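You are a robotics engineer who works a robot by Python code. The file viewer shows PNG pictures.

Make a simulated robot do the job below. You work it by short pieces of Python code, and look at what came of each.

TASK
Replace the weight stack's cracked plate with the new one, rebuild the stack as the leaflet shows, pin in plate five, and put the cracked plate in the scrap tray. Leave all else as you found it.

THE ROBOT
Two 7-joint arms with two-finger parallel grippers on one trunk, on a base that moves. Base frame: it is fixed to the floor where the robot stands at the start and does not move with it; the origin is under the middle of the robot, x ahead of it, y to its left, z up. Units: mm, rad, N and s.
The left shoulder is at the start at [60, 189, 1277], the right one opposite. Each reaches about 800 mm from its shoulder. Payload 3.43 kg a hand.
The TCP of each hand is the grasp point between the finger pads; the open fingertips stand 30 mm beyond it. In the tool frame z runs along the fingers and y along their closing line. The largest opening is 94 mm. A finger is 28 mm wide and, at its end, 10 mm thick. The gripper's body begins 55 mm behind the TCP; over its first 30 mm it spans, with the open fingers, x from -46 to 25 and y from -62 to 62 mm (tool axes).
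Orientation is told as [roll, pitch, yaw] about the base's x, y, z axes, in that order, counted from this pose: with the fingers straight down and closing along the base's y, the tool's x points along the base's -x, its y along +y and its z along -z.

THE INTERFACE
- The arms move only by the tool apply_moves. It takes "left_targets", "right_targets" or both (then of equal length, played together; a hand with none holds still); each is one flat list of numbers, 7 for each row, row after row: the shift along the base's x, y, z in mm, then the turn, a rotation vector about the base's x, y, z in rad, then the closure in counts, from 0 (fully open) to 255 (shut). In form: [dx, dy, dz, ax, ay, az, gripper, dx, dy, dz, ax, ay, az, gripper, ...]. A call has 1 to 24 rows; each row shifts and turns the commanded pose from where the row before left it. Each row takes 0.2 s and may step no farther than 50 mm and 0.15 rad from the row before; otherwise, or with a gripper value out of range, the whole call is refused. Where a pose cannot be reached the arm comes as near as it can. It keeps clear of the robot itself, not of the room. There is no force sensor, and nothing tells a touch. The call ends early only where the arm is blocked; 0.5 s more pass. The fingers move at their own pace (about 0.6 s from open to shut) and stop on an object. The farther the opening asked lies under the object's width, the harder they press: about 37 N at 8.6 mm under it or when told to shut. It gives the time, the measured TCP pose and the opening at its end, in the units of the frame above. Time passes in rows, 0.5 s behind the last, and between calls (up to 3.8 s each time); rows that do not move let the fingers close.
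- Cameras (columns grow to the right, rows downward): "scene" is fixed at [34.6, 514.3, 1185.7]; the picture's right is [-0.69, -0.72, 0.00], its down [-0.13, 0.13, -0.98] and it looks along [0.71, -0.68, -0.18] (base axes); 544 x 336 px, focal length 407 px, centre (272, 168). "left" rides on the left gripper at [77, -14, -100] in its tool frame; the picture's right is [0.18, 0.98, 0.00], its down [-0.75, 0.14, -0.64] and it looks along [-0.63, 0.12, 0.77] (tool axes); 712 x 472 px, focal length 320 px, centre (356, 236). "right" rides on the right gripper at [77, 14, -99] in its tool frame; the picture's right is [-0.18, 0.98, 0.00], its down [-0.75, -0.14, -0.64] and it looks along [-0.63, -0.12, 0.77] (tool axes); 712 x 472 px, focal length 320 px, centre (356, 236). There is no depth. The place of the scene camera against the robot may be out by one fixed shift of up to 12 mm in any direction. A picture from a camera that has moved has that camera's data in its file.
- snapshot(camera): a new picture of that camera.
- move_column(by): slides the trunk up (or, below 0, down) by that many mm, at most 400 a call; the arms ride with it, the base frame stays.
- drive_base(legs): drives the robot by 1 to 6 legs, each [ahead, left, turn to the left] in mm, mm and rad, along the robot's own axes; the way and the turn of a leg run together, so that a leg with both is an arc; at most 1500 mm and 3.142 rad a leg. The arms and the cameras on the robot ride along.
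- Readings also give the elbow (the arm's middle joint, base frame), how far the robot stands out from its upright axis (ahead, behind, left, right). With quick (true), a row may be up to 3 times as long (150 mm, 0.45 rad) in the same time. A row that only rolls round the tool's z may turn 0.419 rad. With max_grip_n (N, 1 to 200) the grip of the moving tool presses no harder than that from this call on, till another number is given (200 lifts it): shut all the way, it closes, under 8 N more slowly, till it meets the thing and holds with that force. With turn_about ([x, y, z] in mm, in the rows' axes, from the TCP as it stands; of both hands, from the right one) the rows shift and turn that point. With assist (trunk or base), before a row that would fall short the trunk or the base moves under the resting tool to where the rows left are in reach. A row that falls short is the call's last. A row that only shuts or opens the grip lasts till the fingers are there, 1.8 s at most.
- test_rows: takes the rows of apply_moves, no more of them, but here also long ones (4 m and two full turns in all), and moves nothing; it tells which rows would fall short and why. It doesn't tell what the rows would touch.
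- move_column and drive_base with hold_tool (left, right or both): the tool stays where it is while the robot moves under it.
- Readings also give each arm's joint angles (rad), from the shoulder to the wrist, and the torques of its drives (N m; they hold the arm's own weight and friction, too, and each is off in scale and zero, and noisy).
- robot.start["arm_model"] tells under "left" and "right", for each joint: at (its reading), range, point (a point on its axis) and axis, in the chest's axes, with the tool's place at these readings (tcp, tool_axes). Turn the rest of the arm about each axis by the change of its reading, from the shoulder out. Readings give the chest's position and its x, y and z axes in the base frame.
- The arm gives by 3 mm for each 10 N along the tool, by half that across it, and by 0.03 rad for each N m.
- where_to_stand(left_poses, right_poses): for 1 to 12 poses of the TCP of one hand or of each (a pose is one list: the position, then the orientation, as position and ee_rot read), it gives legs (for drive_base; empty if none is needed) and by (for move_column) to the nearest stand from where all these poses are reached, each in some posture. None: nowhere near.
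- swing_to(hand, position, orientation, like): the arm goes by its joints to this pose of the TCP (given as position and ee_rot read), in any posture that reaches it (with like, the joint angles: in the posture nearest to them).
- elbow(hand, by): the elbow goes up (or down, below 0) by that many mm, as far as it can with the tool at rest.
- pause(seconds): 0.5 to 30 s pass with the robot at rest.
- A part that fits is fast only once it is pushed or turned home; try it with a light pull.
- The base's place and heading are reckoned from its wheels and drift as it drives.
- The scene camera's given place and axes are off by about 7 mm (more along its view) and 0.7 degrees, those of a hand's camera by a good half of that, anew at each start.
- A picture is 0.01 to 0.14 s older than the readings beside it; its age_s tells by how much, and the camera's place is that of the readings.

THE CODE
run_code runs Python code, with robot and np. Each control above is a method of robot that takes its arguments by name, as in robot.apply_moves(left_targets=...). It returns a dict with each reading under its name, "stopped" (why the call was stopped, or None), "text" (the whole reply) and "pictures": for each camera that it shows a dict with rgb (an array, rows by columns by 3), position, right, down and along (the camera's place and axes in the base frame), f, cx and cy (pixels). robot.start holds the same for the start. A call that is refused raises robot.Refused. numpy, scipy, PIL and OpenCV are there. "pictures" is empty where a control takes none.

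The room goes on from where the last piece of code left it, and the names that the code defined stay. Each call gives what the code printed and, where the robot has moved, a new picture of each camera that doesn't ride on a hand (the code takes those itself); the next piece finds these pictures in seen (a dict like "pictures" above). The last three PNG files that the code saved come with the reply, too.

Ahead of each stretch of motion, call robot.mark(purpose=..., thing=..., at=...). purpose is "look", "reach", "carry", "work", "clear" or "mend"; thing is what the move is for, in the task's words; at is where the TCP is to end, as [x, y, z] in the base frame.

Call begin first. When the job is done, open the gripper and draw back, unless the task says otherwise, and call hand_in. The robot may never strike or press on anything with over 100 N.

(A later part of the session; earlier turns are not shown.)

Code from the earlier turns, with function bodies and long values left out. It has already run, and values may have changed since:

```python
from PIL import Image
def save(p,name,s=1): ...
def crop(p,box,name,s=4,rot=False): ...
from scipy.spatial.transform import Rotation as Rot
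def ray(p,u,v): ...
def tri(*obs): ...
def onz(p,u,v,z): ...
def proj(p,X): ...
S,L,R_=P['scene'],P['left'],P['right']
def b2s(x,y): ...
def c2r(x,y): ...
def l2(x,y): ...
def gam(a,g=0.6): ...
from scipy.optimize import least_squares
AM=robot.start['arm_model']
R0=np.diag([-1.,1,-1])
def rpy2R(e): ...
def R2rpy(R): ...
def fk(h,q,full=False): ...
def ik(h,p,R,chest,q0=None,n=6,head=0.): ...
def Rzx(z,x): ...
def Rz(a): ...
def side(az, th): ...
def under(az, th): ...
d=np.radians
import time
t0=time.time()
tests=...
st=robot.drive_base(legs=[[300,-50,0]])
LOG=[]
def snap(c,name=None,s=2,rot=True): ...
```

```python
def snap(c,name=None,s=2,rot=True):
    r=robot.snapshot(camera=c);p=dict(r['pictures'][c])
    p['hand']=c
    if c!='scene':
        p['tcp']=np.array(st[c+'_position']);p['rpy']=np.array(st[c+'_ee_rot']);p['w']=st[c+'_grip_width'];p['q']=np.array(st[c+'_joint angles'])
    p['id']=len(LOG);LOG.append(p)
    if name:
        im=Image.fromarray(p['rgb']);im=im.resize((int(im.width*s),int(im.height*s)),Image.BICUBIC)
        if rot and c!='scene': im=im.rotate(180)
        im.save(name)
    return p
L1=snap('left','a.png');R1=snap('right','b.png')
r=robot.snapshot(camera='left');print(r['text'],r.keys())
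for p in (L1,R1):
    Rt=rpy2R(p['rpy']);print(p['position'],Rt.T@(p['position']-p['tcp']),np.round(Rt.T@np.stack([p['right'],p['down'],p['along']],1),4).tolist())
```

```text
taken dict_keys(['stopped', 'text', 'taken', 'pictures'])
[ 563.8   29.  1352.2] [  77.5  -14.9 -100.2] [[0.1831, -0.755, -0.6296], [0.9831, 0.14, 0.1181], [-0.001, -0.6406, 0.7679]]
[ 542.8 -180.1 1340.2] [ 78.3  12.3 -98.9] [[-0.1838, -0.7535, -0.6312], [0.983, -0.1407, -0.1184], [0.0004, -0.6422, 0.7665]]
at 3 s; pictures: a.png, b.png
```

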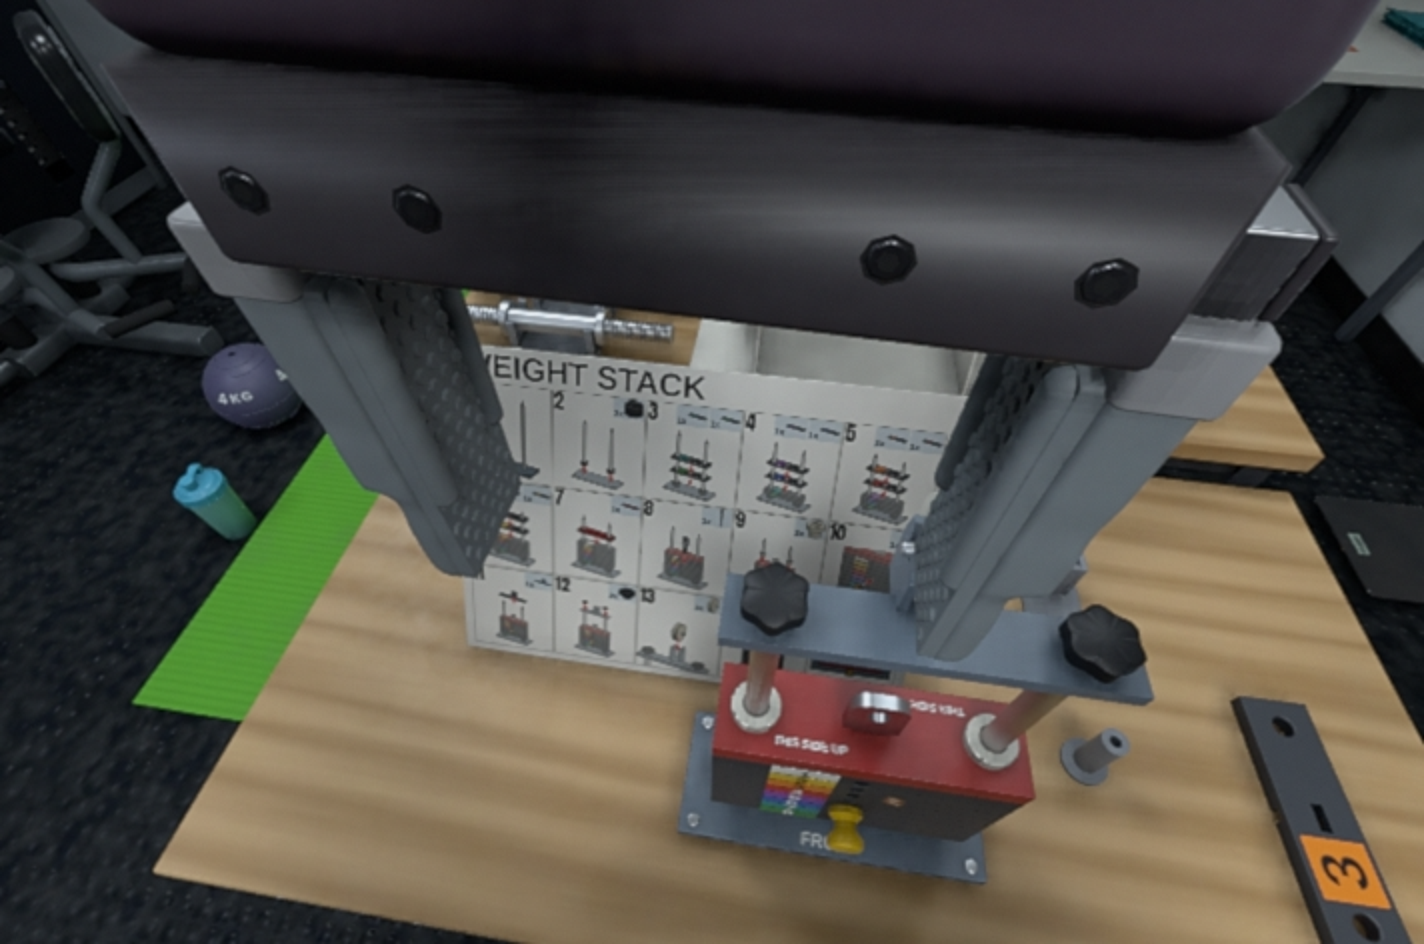

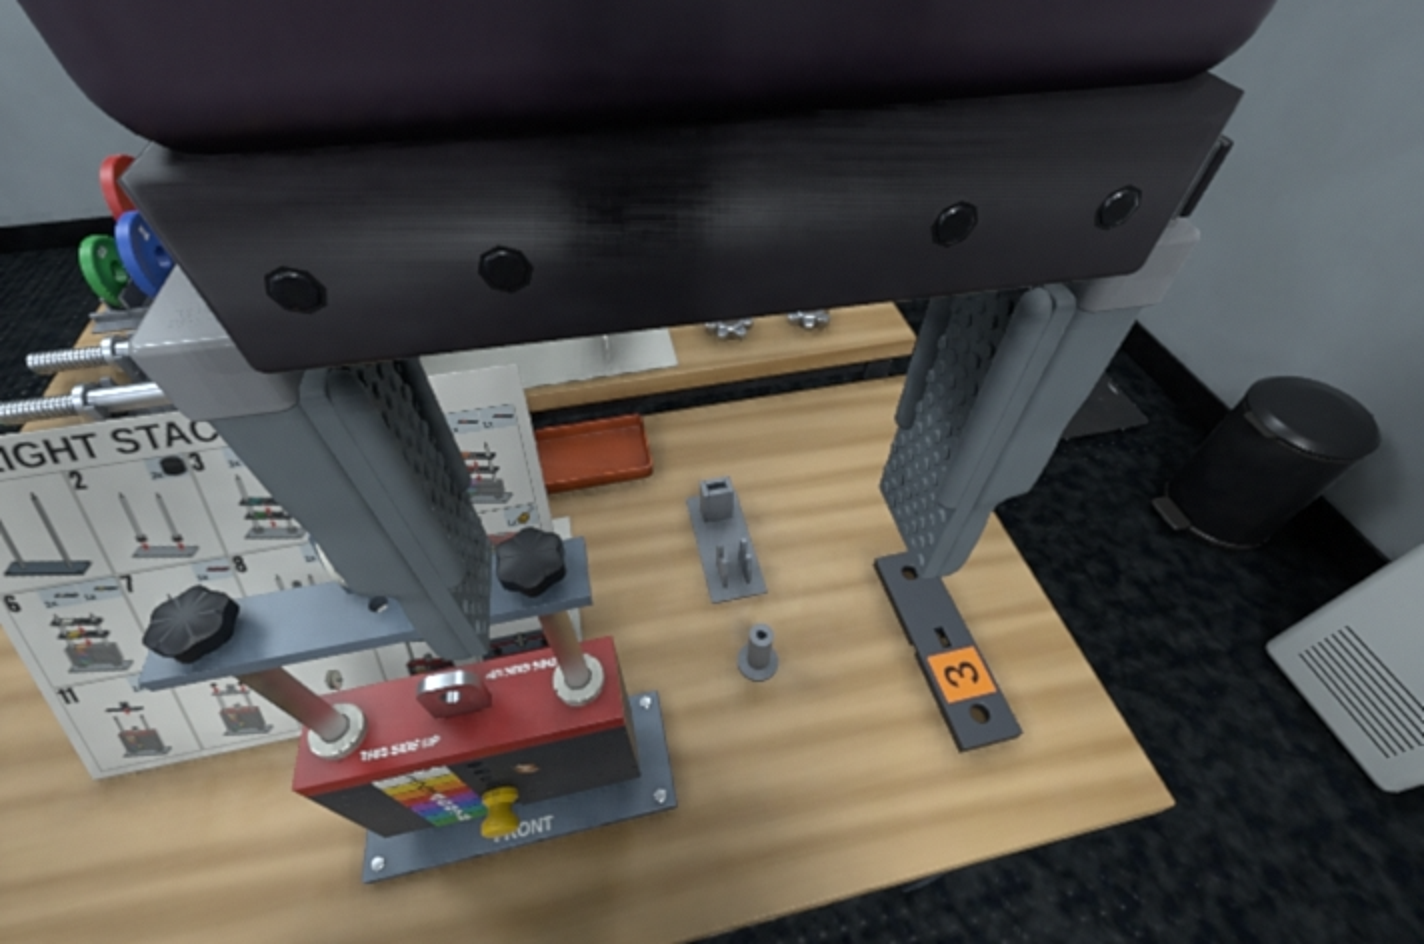

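```python
def view(p,box,name,s=5,g=1.0,grid=0):
    # box in the upright (rotated 180) picture's pixels for hand cameras
    a=p['rgb']
    if p.get('hand','scene')!='scene': a=a[::-1,::-1]
    if g!=1: a=gam(a,g)
    im=Image.fromarray(np.ascontiguousarray(a)).crop(box)
    im=im.resize((int(im.width*s),int(im.height*s)),Image.BICUBIC)
    if name: im.save(name)
    return im
def U(p,x,y,box=(0,0),s=1):
    u=box[0]+x/s;v=box[1]+y/s
    if p.get('hand','scene')!='scene': u=712-u;v=472-v
    return (p,u,v)
view(L1,(230,170,480,345),'a.png',6)
view(R1,(220,170,420,350),'b.png',7)
view(L1,(330,260,590,450),'c.png',6,.7)
```

```text
at 3 s; pictures: a.png, b.png, c.png
```

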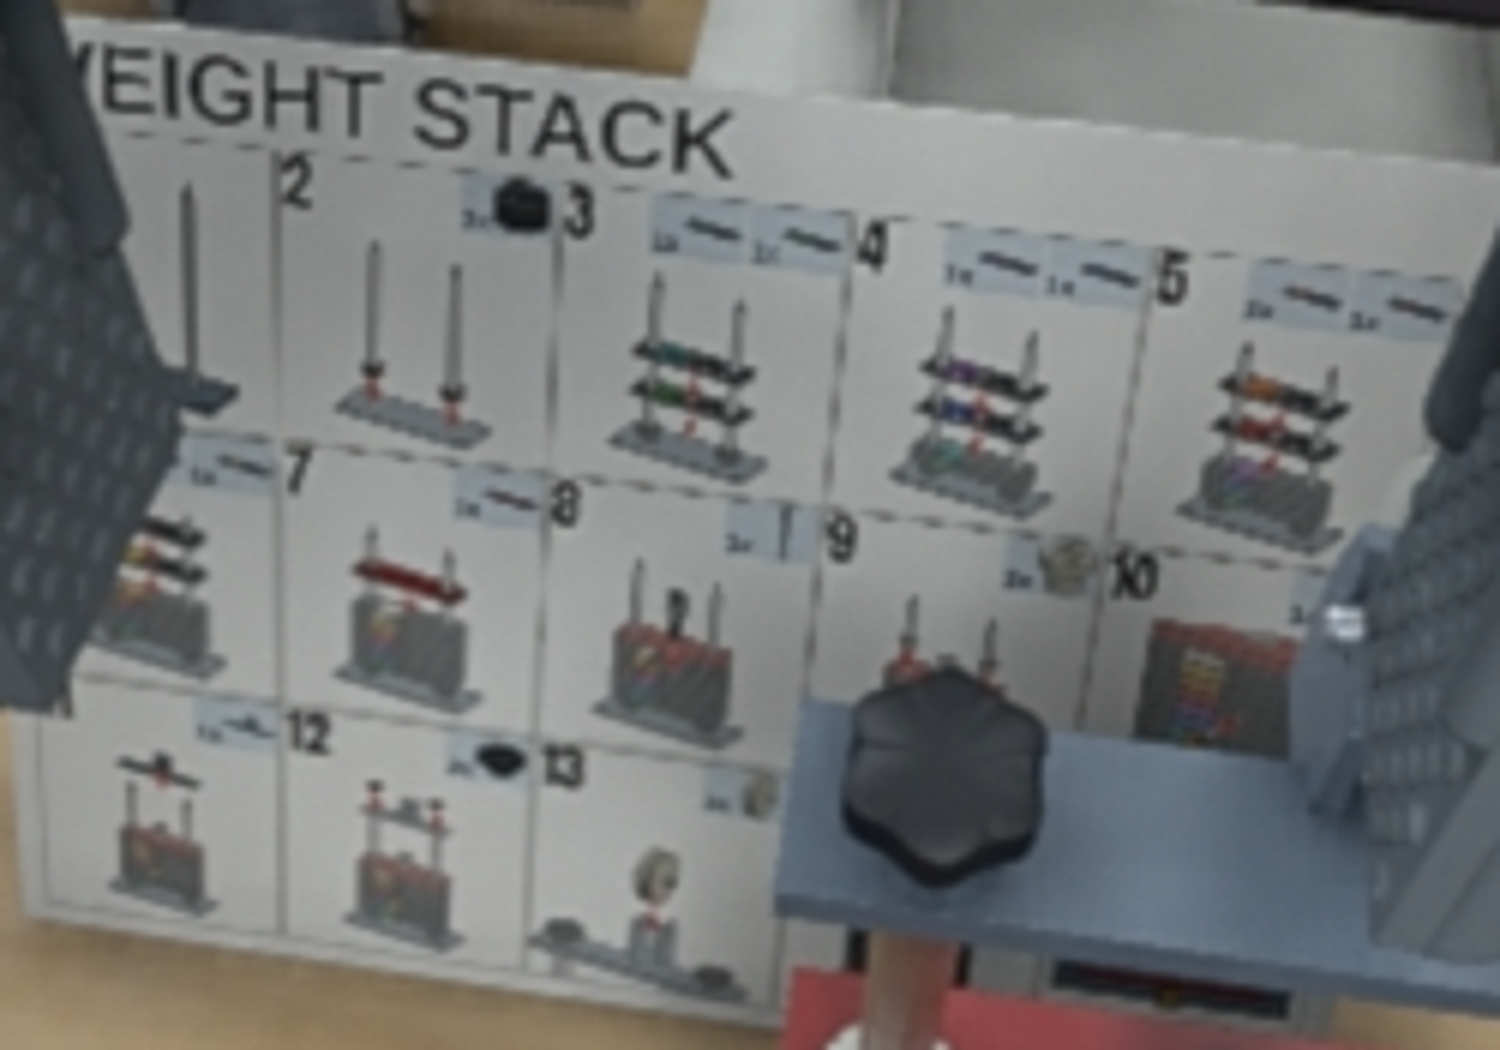

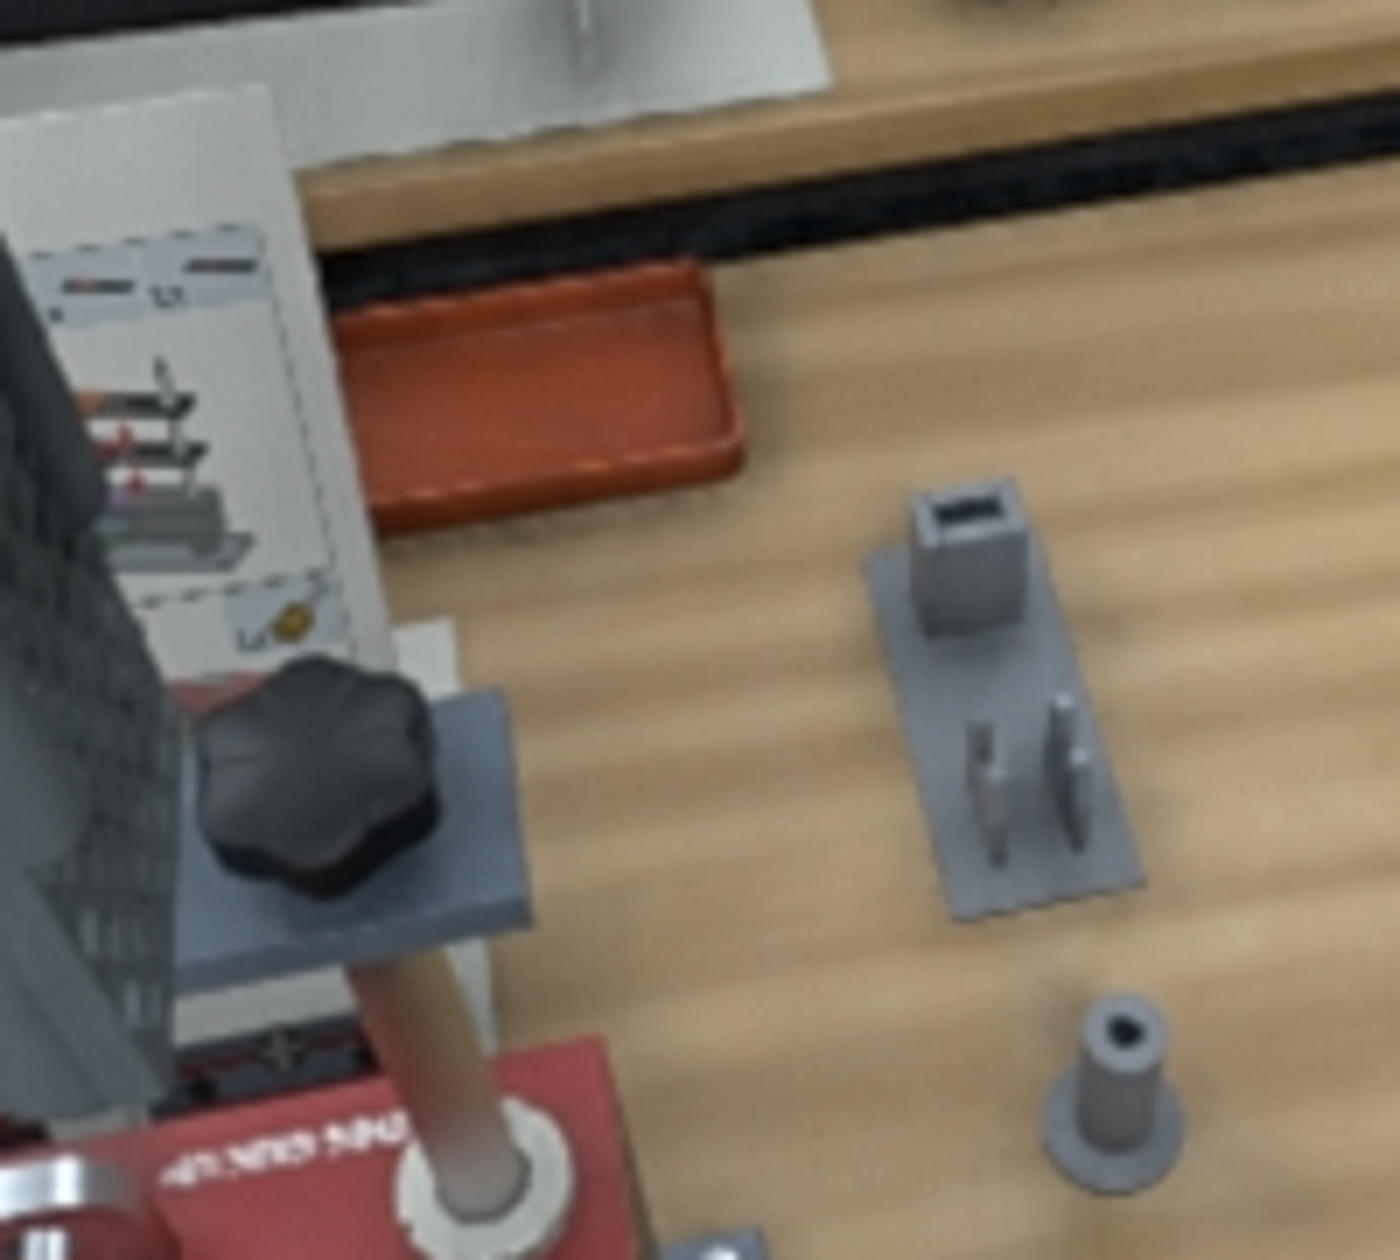

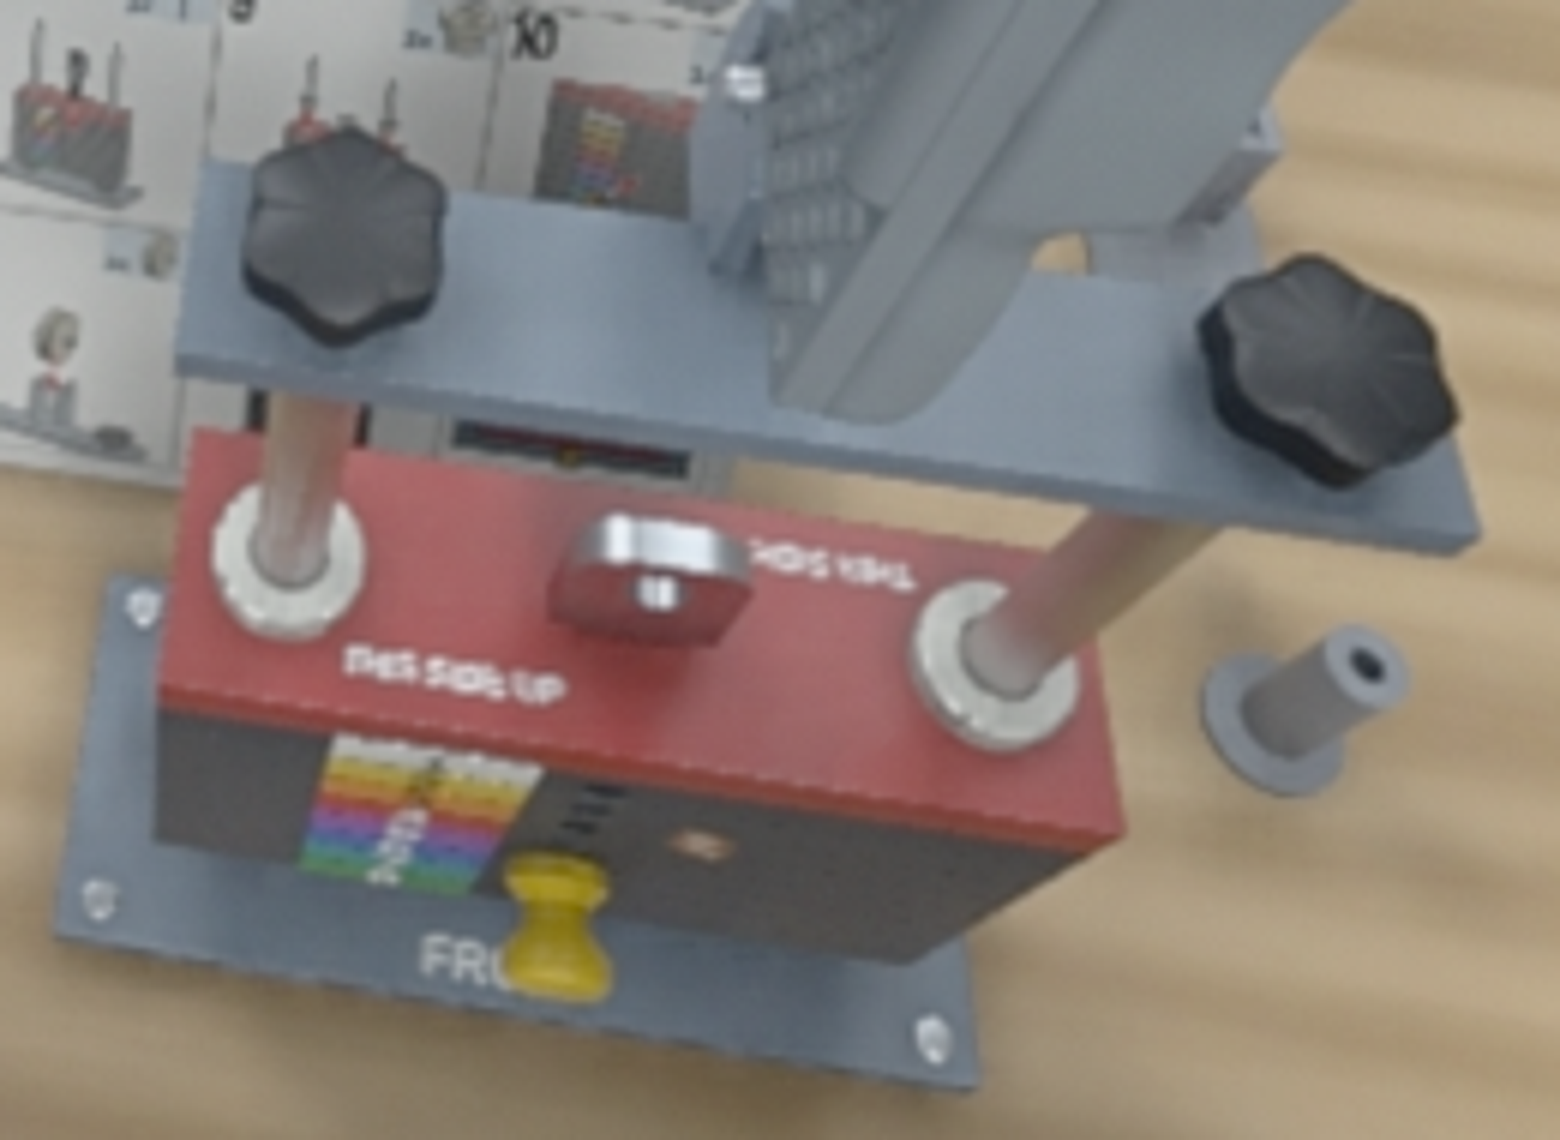

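```python
view(R1,(60,255,350,450),'a.png',5,.8)
view(R1,(330,225,600,415),'b.png',5,.8)
view(L1,(510,330,712,472),'c.png',6,.8)
```

```text
at 3 s; pictures: a.png, b.png, c.png
```

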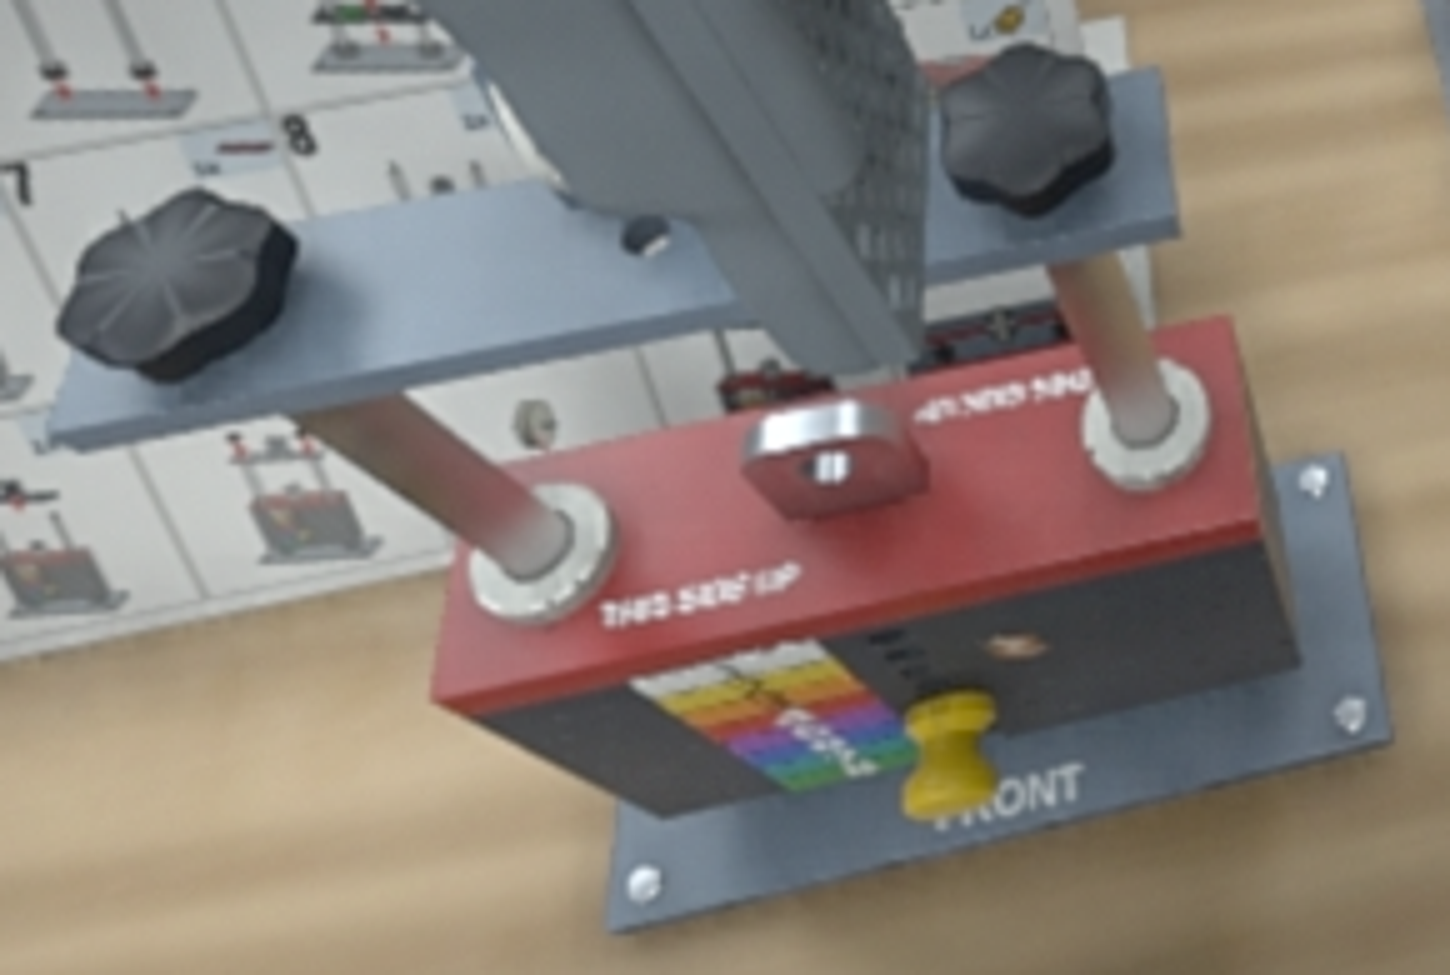

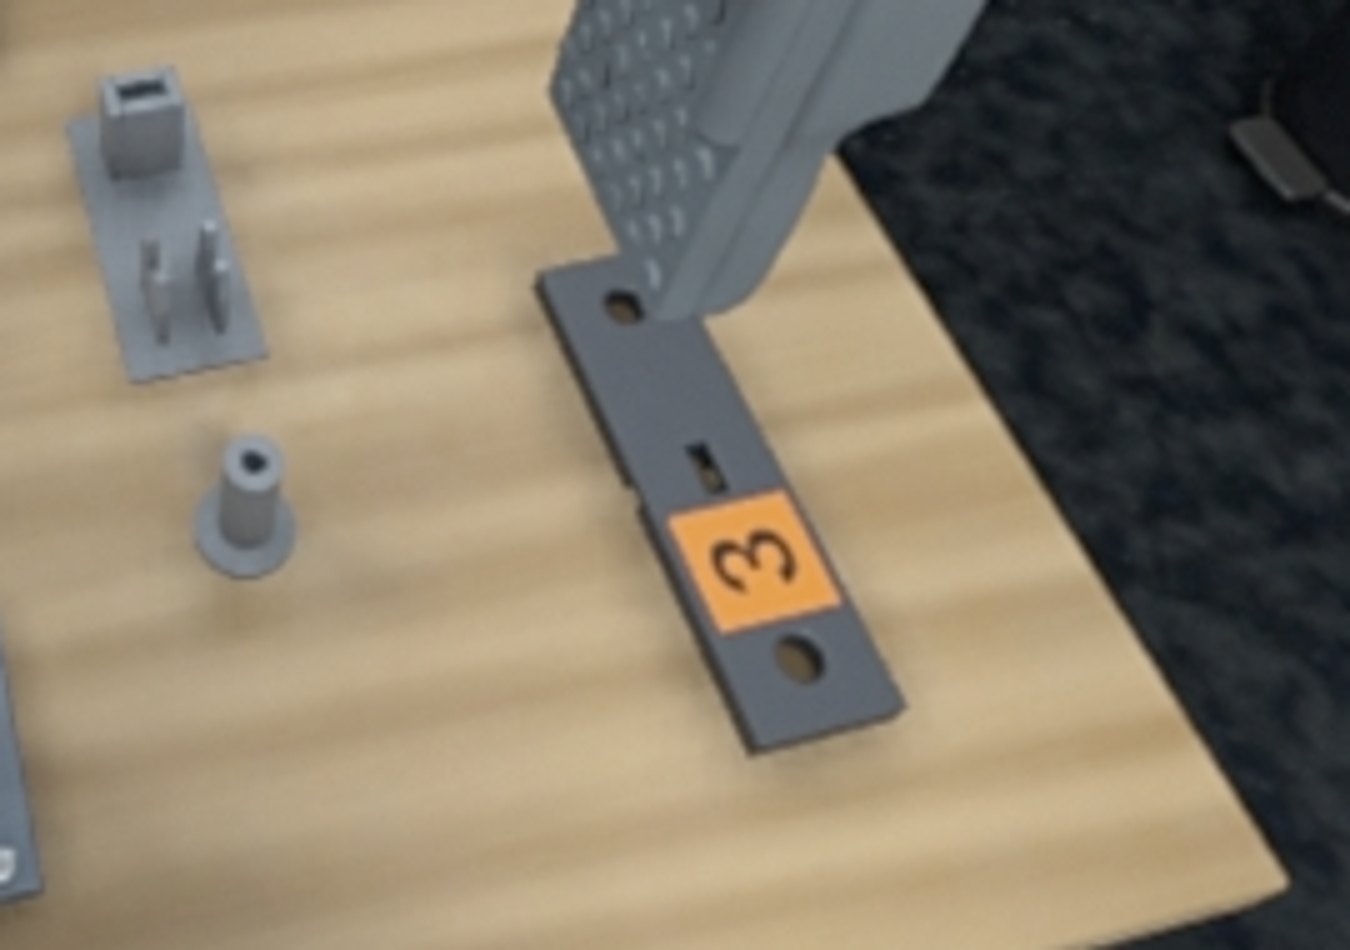

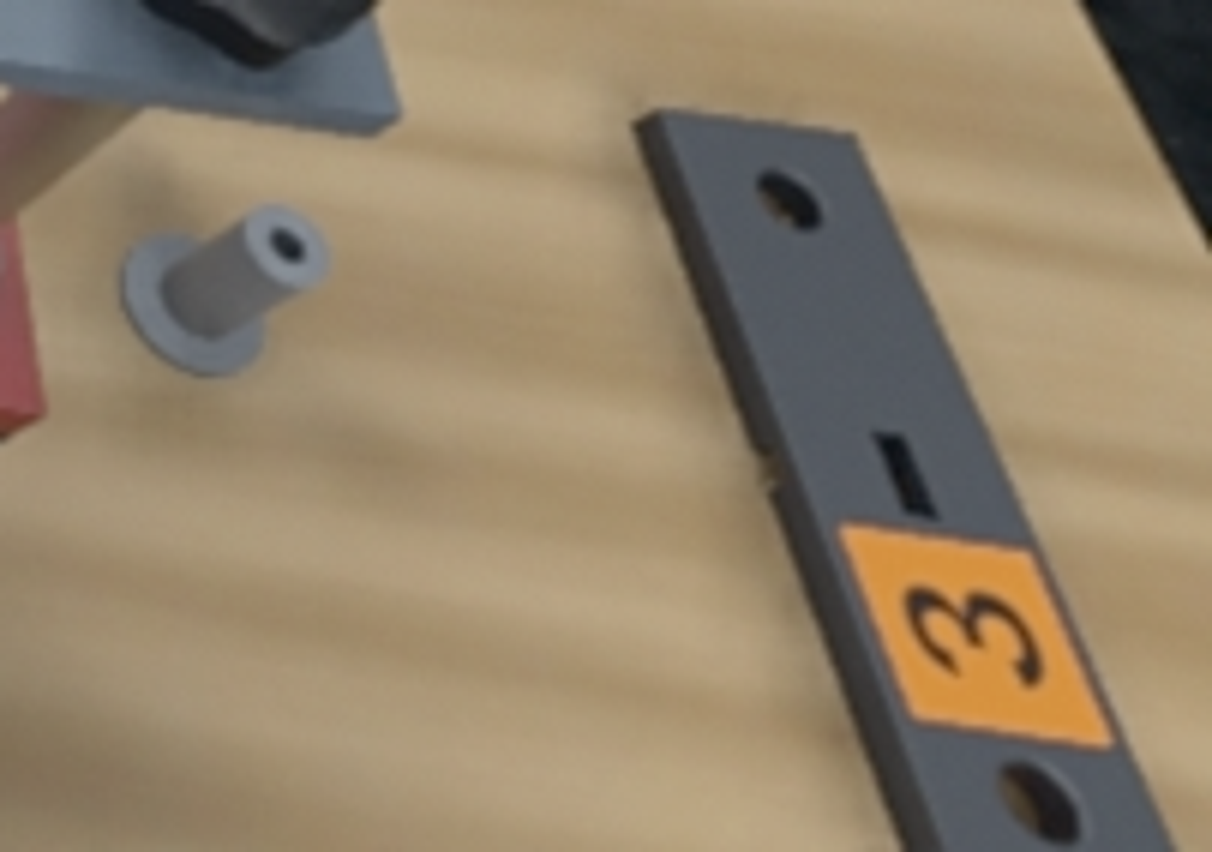

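```python
for p,h in ((S,'scene'),(L,'left'),(R_,'right')):
    p['hand']=h;p['id']=len(LOG);p['stand0']=True;LOG.append(p)
OBS={}
def add(p,box,s,pts,sig=.5,raw=False):
    for n,(x,y) in pts.items():
        if raw: u,v=box[0]+x/s,box[1]+y/s
        else: _,u,v=U(p,x,y,box,s)
        OBS[(p['id'],n)]=(u,v,sig)
add(L1,(330,260),6,{'sFL':(100,900),'sFR':(934,1038),'sBL':(143,607),'redFL':(160,684),'redFR':(1126,833),'redBL':(195,428),'bushL':(289,552),'bushR':(997,660),'barFL':(175,352),'barFR':(1480,535),'barBL':(208,161),'kL':(346,222),'kR':(1336,358),'ph':(1367,664),'botFL':(153,840),'botFR':(906,964)})
add(L1,(510,330),6,{'nh_far':(789,201),'nh_near':(1040,802),'lab1':(839,523),'lab2':(1032,550),'lab3':(1114,747),'lab4':(913,721),'n1':(659,110),'n2':(857,135)})
add(R1,(60,255),5,{'sFL':(644,884),'sFR':(1350,714),'sBR':(1313,479),'redFL':(431,699),'redFR':(1256,520),'redBR':(1230,314),'bushL':(541,550),'bushR':(1146,420),'barFL':(46,433),'barFR':(1178,209),'barBR':(1163,66),'kL':(167,274),'kR':(1026,121),'botFL':(664,818),'botFR':(1300,664)})
add(R1,(330,225),5,{'ph':(254,461),'nh_far':(623,306),'nh_near':(800,659),'lab1':(668,516),'lab2':(783,488),'lab3':(841,602),'lab4':(724,633),'n1':(540,273),'n3':(906,706),'n4':(758,748),'tabFR':(1289,882),'hp1':(131,383),'hp2':(268,356),'hp3':(67,126),'sh':(141,90)})
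add(S,(180,115),6,{'sFR':(655,969),'sFL':(218,1175),'sBL':(84,1097),'ph':(659,735),'redFR':(611,576),'redFL':(220,692),'redBL':(115,657),'bushL':(218,634),'bushR':(520,550),'nh_far':(807,704),'nh_near':(1047,774),'botFL':(228,1087),'botFR':(611,914),'barFR':(594,220),'kL':(209,218),'kR':(516,179),'n1':(739,707),'n2':(812,684),'n3':(1121,770),'n4':(1056,800)},.6)
add(S,(0,0),3,{'tabFR':(1222,738)},1)
add(R_,(712-530,472-330),5,{'sFR':(758,543),'sBR':(729,418),'ph':(943,286),'redFR':(694,264),'redBR':(677,171),'bushL':(217,262),'bushR':(619,207),'nh_far':(1235,229),'botFR':(719,497),'hp1':(852,283),'hp3':(807,125),'n1':(1172,211),'n2':(1268,194)},.6)
add(L,(712-430,472-330),4,{'sFL':(452,492),'sBL':(461,383),'redFL':(519,266),'redBL':(526,192),'bushL':(577,224),'nh_far':(1331,388),'nh_near':(1438,609),'lab1':(1351,509),'lab2':(1441,514),'lab3':(1476,591),'lab4':(1383,583),'n1':(1272,354),'n2':(1365,364),'n3':(1517,657)},.6)
CAL={'left':np.zeros(6),'right':np.zeros(6),'scene':np.zeros(6),'stand':np.zeros(3)};PN={};PT={}
def camR(p): return np.stack([p['right'],p['down'],p['along']],1)
def cpose(p,cal=None,pn=None):
    cal=cal or CAL;pn=PN if pn is None else pn
    c=cal[p['hand']]+pn.get(p['id'],0)
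    Rc=camR(p);u,_,vt=np.linalg.svd(Rc);Rc=u@vt
    o=p['position']+Rc@c[:3];Rc=Rc@Rot.from_rotvec(c[3:]).as_matrix()
    if p.get('stand0') and p['hand']!='scene':
        s=cal['stand'];Q=Rz(s[2]);o=Q@o+[s[0],s[1],0];Rc=Q@Rc
    return o,Rc
def cam(p):
    o,Rc=cpose(p);q=dict(p);q.update(position=o,right=Rc[:,0],down=Rc[:,1],along=Rc[:,2]);return q
def BA(verbose=True,extra=None):
    names=sorted({n for _,n in OBS if sum(1 for k in OBS if k[1]==n)>=2});ids=sorted({i for i,n in OBS if n in names and LOG[i]['hand']!='scene'})
    X0=np.array([tri(*[(cam(LOG[i]),*OBS[(i,m)][:2]) for i,m in OBS if m==n])[0] for n in names])
    by={}
    for (i,n),o in OBS.items():
        if n in names: by.setdefault(i,[]).append((names.index(n),*o))
    by={i:np.array(v) for i,v in by.items()}
    sh=np.array([3,3,3,.005,.005,.005]);ss=np.array([8,8,8,.012,.012,.012]);sst=np.array([5,5,.005]);sp=np.array([.5,.5,.5,.0015,.0015,.0015])
    def un(x):
        cal={'left':x[:6]*sh,'right':x[6:12]*sh,'scene':x[12:18]*ss,'stand':x[18:21]*sst}
        pn={i:x[21+6*k:27+6*k]*sp for k,i in enumerate(ids)}
        return cal,pn,x[21+6*len(ids):].reshape(-1,3)
    def f(x,rep=False):
        cal,pn,X=un(x);out=[x[:21+6*len(ids)]]
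        for i,a in by.items():
            p=LOG[i];o,Rc=cpose(p,cal,pn);Y=(X[a[:,0].astype(int)]-o)@Rc
            e=np.array([p['cx'],p['cy']])+p['f']*Y[:,:2]/Y[:,2:]-a[:,1:3]
            out.append((e/a[:,3:4]).ravel())
            if rep: print(i,p['hand'],'rms %.2f'%np.sqrt((e**2).mean()),[(names[int(k)],np.round(v,1).tolist()) for k,v in zip(a[:,0],e) if np.abs(v).max()>1.2])
        if extra: out.append(extra(dict(zip(names,X)),cal))
        return np.concatenate(out)
    x0=np.r_[np.zeros(21+6*len(ids)),X0.ravel()]
    s=least_squares(f,x0,loss='soft_l1',f_scale=2.)
    cal,pn,X=un(s.x);CAL.update(cal);PN.update(pn);PT.update(dict(zip(names,X)))
    if verbose:
        f(s.x,True)
        C=np.linalg.inv(s.jac.T@s.jac);sd=np.sqrt(np.diag(C))
        for k,v in cal.items(): print(k,np.round(v,4).tolist())
        for k,n in enumerate(names): print(n,X[k],sd[21+6*len(ids)+3*k:][:3])
BA()
```

```text
0 left rms 0.20 []
1 right rms 0.18 []
2 scene rms 0.31 [('n2', [-1.2, -0.1])]
4 right rms 0.23 []
3 left rms 0.38 []
left [-0.622, -0.8983, 0.6226, 0.0023, -0.0021, -0.0014]
right [1.0275, 0.1335, 0.0175, 0.0005, 0.0002, 0.0017]
scene [2.3531, -7.8418, -0.4531, 0.0056, -0.0037, 0.0103]
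stand [-4.529, -0.3753, -0.0009]
barFL [ 696.2   49.1 1064.9] [2.8 2.6 3.5]
barFR [ 703.8 -149.4 1063.8] [2.9 2.6 3.6]
botFL [686.7  50.6 781.8] [3.1 3.1 5.5]
botFR [ 693.9 -147.3  781.9] [3.2 3.2 5.7]
bushL [714.9  26.2 934. ] [3.  2.7 4.3]
bushR [ 720.  -123.   933.5] [3.1 2.8 4.5]
hp1 [ 854.  -237.2  748.7] [5.5 3.9 8. ]
hp3 [ 986.5 -232.9  752.8] [7.8 4.  8.9]
kL [ 714.5   25.2 1081.7] [2.9 2.5 3.3]
kR [ 719.3 -124.  1080.6] [2.9 2.5 3.4]
lab1 [ 754.5 -427.2  759.2] [4.  5.3 6.8]
lab2 [ 755.6 -472.3  763.6] [4.1 5.7 6.9]
lab3 [ 712.2 -477.4  757.6] [3.8 5.7 6.9]
lab4 [ 709.8 -431.2  755.3] [3.7 5.2 6.8]
n1 [ 867.2 -416.7  759.6] [4.9 5.2 6.7]
n2 [ 870.1 -473.6  759.1] [5.1 5.9 7. ]
n3 [ 673.1 -481.8  758.7] [3.6 5.5 6.6]
n4 [ 669.3 -423.5  760.7] [3.5 5.  6.5]
nh_far [ 844.3 -444.6  760.7] [4.7 5.4 6.7]
nh_near [ 695.7 -452.5  758.7] [3.6 5.3 6.5]
ph [ 786.1 -269.9  803.6] [3.9 3.8 5.9]
redBL [743.   51.2 924.8] [3.3 2.8 4.5]
redBR [ 751.1 -146.7  922.1] [3.7 2.9 5.3]
redFL [685.8  49.1 926.4] [2.9 2.8 4.4]
redFR [ 692.7 -148.3  924.3] [3.  2.9 4.5]
sBL [754.3  66.4 758.7] [3.6 3.2 5.8]
sBR [ 762.9 -158.   756.8] [4.2 3.4 7.2]
sFL [674.5  63.5 758.6] [3.1 3.1 5.7]
sFR [ 682.5 -160.9  757.8] [3.2 3.3 5.9]
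tabFR [ 598.9 -590.3  741.7] [3.5 7.  7.6]
at 3 s; pictures: none, as the robot has not moved
```

```python
import cv2
def rect(p,z,xr,yr,res=.25,name=None,g=.7,ticks=10):
    # top view on plane z: up = +x, left = +y
    c=cam(p) if 'hand' in p else p
    xs=np.arange(xr[1],xr[0],-res)-res/2;ys=np.arange(yr[1],yr[0],-res)-res/2
    X,Y=np.meshgrid(xs,ys,indexing='ij');uv=proj(c,np.stack([X,Y,X*0+z],-1))-.5
    im=cv2.remap(gam(p['rgb'],g),uv[...,0].astype(np.float32),uv[...,1].astype(np.float32),cv2.INTER_CUBIC)
    if ticks:
        for x in np.arange(np.ceil(xr[0]/ticks)*ticks,xr[1],ticks):
            v=int((xr[1]-x)/res);cv2.line(im,(0,v),(8,v),(0,255,0),1);cv2.putText(im,'%d'%x,(10,v+4),0,.4,(0,255,0))
            for y in np.arange(np.ceil(yr[0]/ticks)*ticks,yr[1],ticks): cv2.circle(im,(int((yr[1]-y)/res),v),1,(0,255,0),-1)
        for y in np.arange(np.ceil(yr[0]/ticks)*ticks,yr[1],ticks):
            u=int((yr[1]-y)/res);cv2.putText(im,'%d'%y,(u-12,14),0,.4,(0,255,0))
    if name: Image.fromarray(im).save(name)
    return im
a=np.hstack([rect(L1,1081,(685,750),(-5,55),.1),rect(R1,1081,(685,750),(-155,-95),.1)])
Image.fromarray(a).save('a.png')
cS=cam(S)
def onplane(p,u,v,p0,n):
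    o,dd=ray(p,u,v);n=np.array(n,float);return o+dd*((np.array(p0)-o)@n)/(dd@n)
YAW=.033;ex=Rz(YAW)@[1,0,0];ey=Rz(YAW)@[0,1,0]
C0=np.array([717.2,-49.2,0])
for n,(x,y) in {'pulley top':(325,76),'pulley L':(262,140),'pulley R':(392,150),'axle':(296,153)}.items():
    print(n,onplane(cS,180+x/6,115+y/6,C0+ey*(10 if n=='axle' else 0),ey))
for n,(x,y) in {'stem top':(385,497),'stem FL':(348,622),'stem FR':(418,603),'stem hole':(383,538)}.items():
    print(n,onplane(cS,180+x/6,115+y/6,C0-5*ex,ex))
print('leaf BL',tri(U(cam(L1),468/2,648/2),U(cam(R1),95/2,779/2)))
print('leaf TR',tri(U(cam(R1),265,86,(220,170),7),(cS,20+1275/7,150+107/7)))
for n,(x,y) in {'tray FR':(745,440),'tray BR':(703,260),'tray F vis':(375,508),'tray B vis':(335,315)}.items(): print(n,onz(*U(cam(R1),x,y,(220,170),7),770))
for n,(x,y) in {'tray foot FR':(742,472),'leaf foot':(453,618)}.items(): print(n,onz(*U(cam(R1),x,y,(220,170),7),746))
print('pin',tri(U(cam(L1),558,975,(330,260),6),U(cam(R1),950,795,(60,255),5),(cS,180+483/6,115+884/6)))
view(R_,(170,135,330,200),'b.png',8)
```

```text
pulley top [ 741.1  -48.4 1124.5]
pulley L [ 779.   -47.2 1098.5]
pulley R [ 705.3  -49.6 1099.7]
axle [ 746.6  -38.2 1096.6]
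stem top [712.2 -48.3 970.6]
stem FL [711.5 -28.8 927.1]
stem FR [712.7 -63.6 926.6]
stem hole [712.1 -46.8 955.3]
leaf BL (array([786. , 314.3, 750.4]), array([1., 1.]))
leaf TR (array([ 948.6,  -99.3, 1010. ]), array([0.1, 0.1]))
tray FR [1031.2 -200.2  770. ]
tray BR [1118.  -196.2  770. ]
tray F vis [1024.8  -78.   770. ]
tray B vis [1115.1  -66.3  770. ]
tray foot FR [1037.6 -198.3  746. ]
leaf foot [993.8 -97.7 746. ]
pin (array([664.2, -50.1, 833.4]), array([0.6, 0.8, 0.7]))
at 3 s; pictures: a.png, b.png
```

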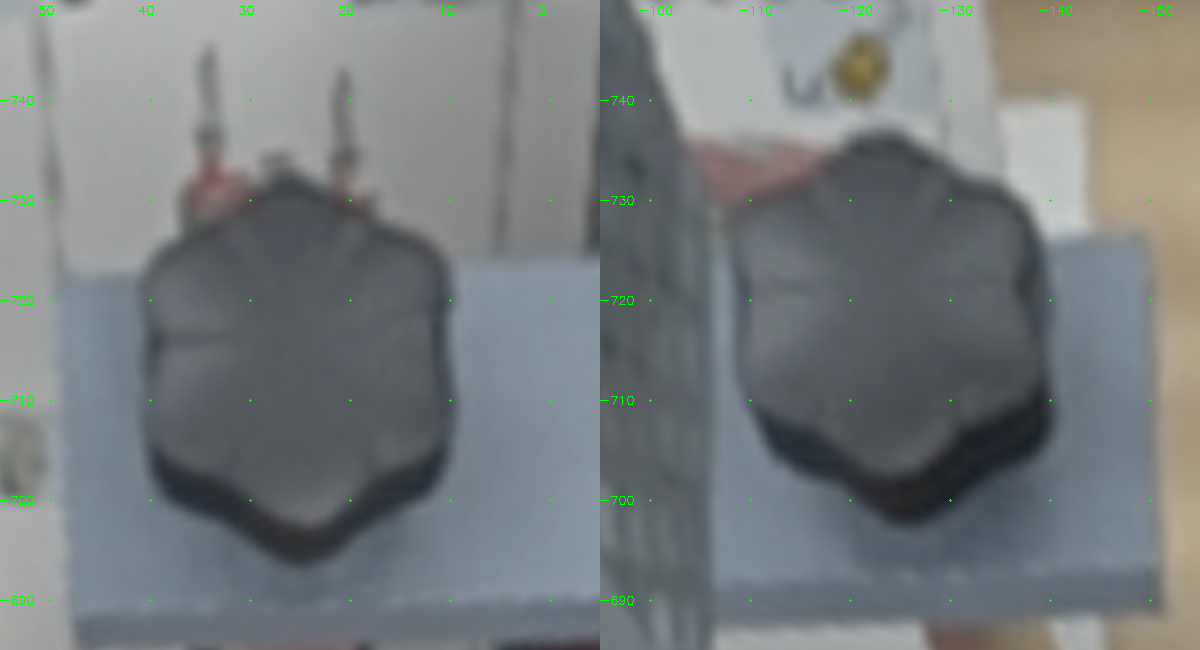

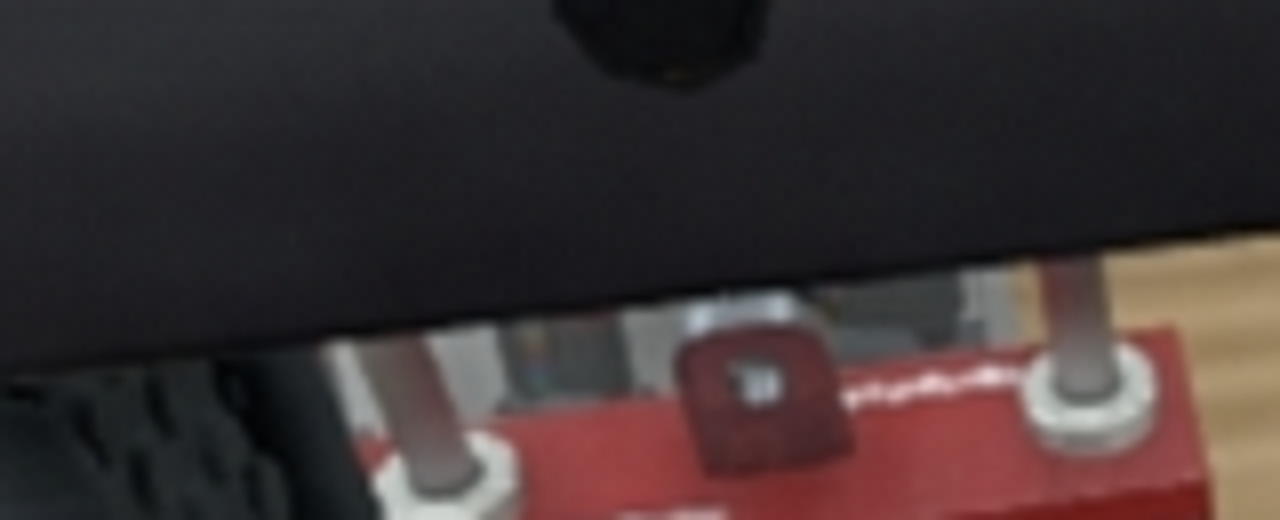

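```python
from scipy.spatial.transform import Slerp
HS=('left','right')
def meas(h): return np.array(st[h+'_position'],float),rpy2R(st[h+'_ee_rot'])
CMD={h:[*meas(h),0.] for h in HS}
def G(w): return float(np.clip(255*(1-w/94.),0,255))
def V(yaw): return Rz(yaw)@R0
def dense(start,wps,v,w):
    # wps: dicts p,R,g,v,w,r(blend mm),hold(rows) ; returns dense samples with their time in rows
    P_=[np.array(start[0],float)];R=[start[1]];g=[start[2]]
    for k in wps:
        P_.append(np.array(k['p'],float) if k.get('p') is not None else P_[-1]);R.append(k['R'] if k.get('R') is not None else R[-1]);g.append(k['g'] if k.get('g') is not None else g[-1])
    n=len(wps);M=60;Ls=[np.linalg.norm(P_[i+1]-P_[i]) for i in range(n)]
    rv=[Rot.from_matrix(R[i+1]@R[i].T).as_rotvec() for i in range(n)]
    pp=[P_[0]];rr=[R[0]];gg=[g[0]];tt=[0.]
    rad=[0]+[min(wps[i].get('r',0),Ls[i]*.5,Ls[i+1]*.5) for i in range(n-1)]+[0]
    for i in range(n):
        for s in np.arange(1,M+1)/M:
            p=P_[i]+(P_[i+1]-P_[i])*s;dl=s*Ls[i]
            for j,x in ((i,dl),(i+1,dl-Ls[i])):
                if rad[j]>0 and abs(x)<rad[j]:
                    a=(P_[j-1]-P_[j])/Ls[j-1]*rad[j];b=(P_[j+1]-P_[j])/Ls[j]*rad[j];u=(x/rad[j]+1)/2
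                    p=P_[j]+a*(1-u)**2+b*u*u
            Rn=Rot.from_rotvec(rv[i]*s).as_matrix()@R[i]
            dt=max(np.linalg.norm(p-pp[-1])/wps[i].get('v',v),np.linalg.norm(rv[i])/M/wps[i].get('w',w),wps[i].get('n',0)/M,1e-6)
            pp.append(p);rr.append(Rn);gg.append(g[i]+(g[i+1]-g[i])*min(1,s*wps[i].get('gs',1)));tt.append(tt[-1]+dt)
    return np.array(pp),Rot.from_matrix(rr),np.array(gg),np.array(tt)
def plan(W,v=45,w=.14,ease=1.):
    D={h:dense(CMD[h],W[h],v,w) for h in W}
    T=max(D[h][3][-1] for h in D);e=min(ease,T);N=max(1,int(np.ceil(T+e-1e-3)))
    t=np.arange(1,N+1)*(T+e)/N
    s=np.where(t<e,t*t/(2*max(e,1e-9)),np.where(t>T,T-(T+e-t)**2/(2*max(e,1e-9)),t-e/2))/T;s[-1]=1
    out={}
    for h,(pp,rr,gg,tt) in D.items():
        u=np.clip(s*tt[-1],0,tt[-1]);Rs=Slerp(tt,rr)(u).as_matrix()
        out[h]=[[np.array([np.interp(x,tt,pp[:,k]) for k in range(3)]),Rs[i],float(np.interp(x,tt,gg))] for i,x in enumerate(u)]
    return out
def rows(seq,start):
    r=[];c=start
    for q in seq:
        r+=list(q[0]-c[0])+list(Rot.from_matrix(q[1]@c[1].T).as_rotvec())+[int(round(q[2]))];c=q
    return [float(x) for x in r]
def status(hs=HS,tq=False):
    for h in hs:
        p,R=meas(h);print(h,'p',p,'err',p-CMD[h][0],'rerr',np.round(Rot.from_matrix(R@CMD[h][1].T).as_rotvec(),3).tolist(),'w',st[h+'_grip_width'],'q',np.round(st[h+'_joint angles'],2).tolist(),('tq %s'%st[h+'_joint torques']) if tq else '')
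    print('clock',st['clock'],'chest',st['chest position'])
def play(seqs,quiet=False,**kw):
    global st
    N=len(next(iter(seqs.values())));k=int(np.ceil(N/24));cuts=[min(N,24*i) for i in range(k+1)]
    for a,b in zip(cuts,cuts[1:]):
        st=robot.apply_moves(**{h+'_targets':rows(seqs[h][a:b],CMD[h]) for h in seqs},**kw)
        for h in seqs: CMD[h]=list(seqs[h][b-1])
        if st['stopped']:
            print('STOPPED',st['text']);raise RuntimeError('stopped')
    if not quiet: status(list(seqs),True)
def test(seqs):
    N=len(next(iter(seqs.values())));idx=np.unique(np.linspace(0,N-1,min(N,24)).round().astype(int))
    r=robot.test_rows(**{h+'_targets':rows([seqs[h][i] for i in idx],CMD[h]) for h in seqs});print(N,'rows:',r['text'])
def go(left=None,right=None,v=45,w=.14,ease=1.,dry=False,quiet=False,**kw):
    W={h:x for h,x in (('left',left),('right',right)) if x}
    s=plan(W,v,w,ease)
    if dry: test(s);return s
    play(s,quiet,**kw)
def grip(hs,g,**kw):
    hs=[hs] if isinstance(hs,str) else hs
    play({h:[[CMD[h][0],CMD[h][1],g]] for h in hs},**kw)
KL=np.array([714.5,25.2,1081.]);KR=np.array([719.4,-124.,1081.])
s=go(left=[dict(p=[690,32,1205],R=V(-1.6),g=G(70)),dict(p=KL+[0,0,60],R=V(YAW-np.pi),g=G(55)),dict(p=KL+[0,0,18])],dry=True)
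```

```text
25 rows: every row is in reach
at 3 s; pictures: scene
```

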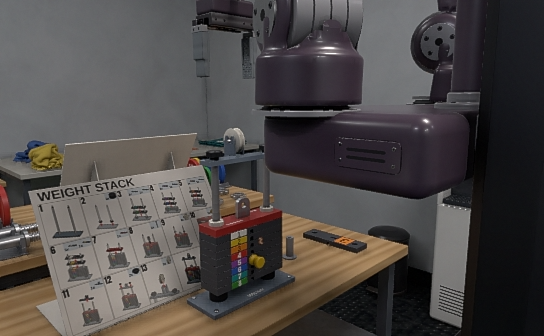

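```python
robot.mark(purpose="reach",thing="left knob",at=[714.5,25.2,1099])
go(left=[dict(p=[695,32,1190],R=V(-1.6),g=G(70))])
L2=snap('left','a.png');R2=snap('right','b.png')
```

```text
left p [ 692.7   32.3 1189.7] err [-2.3  0.3 -0.3] rerr [-0.001, 0.001, -0.001] w 69.9 q [-0.31, 0.27, 0.12, 1.98, 0.0, 0.78, -1.29] tq [-0.98, -6.22, -5.87, -5.49, 0.0, 0.13, 0.01]
clock 6.7 chest [301.8, -47.1, 1277.2]
at 7 s; pictures: scene, a.png, b.png
```

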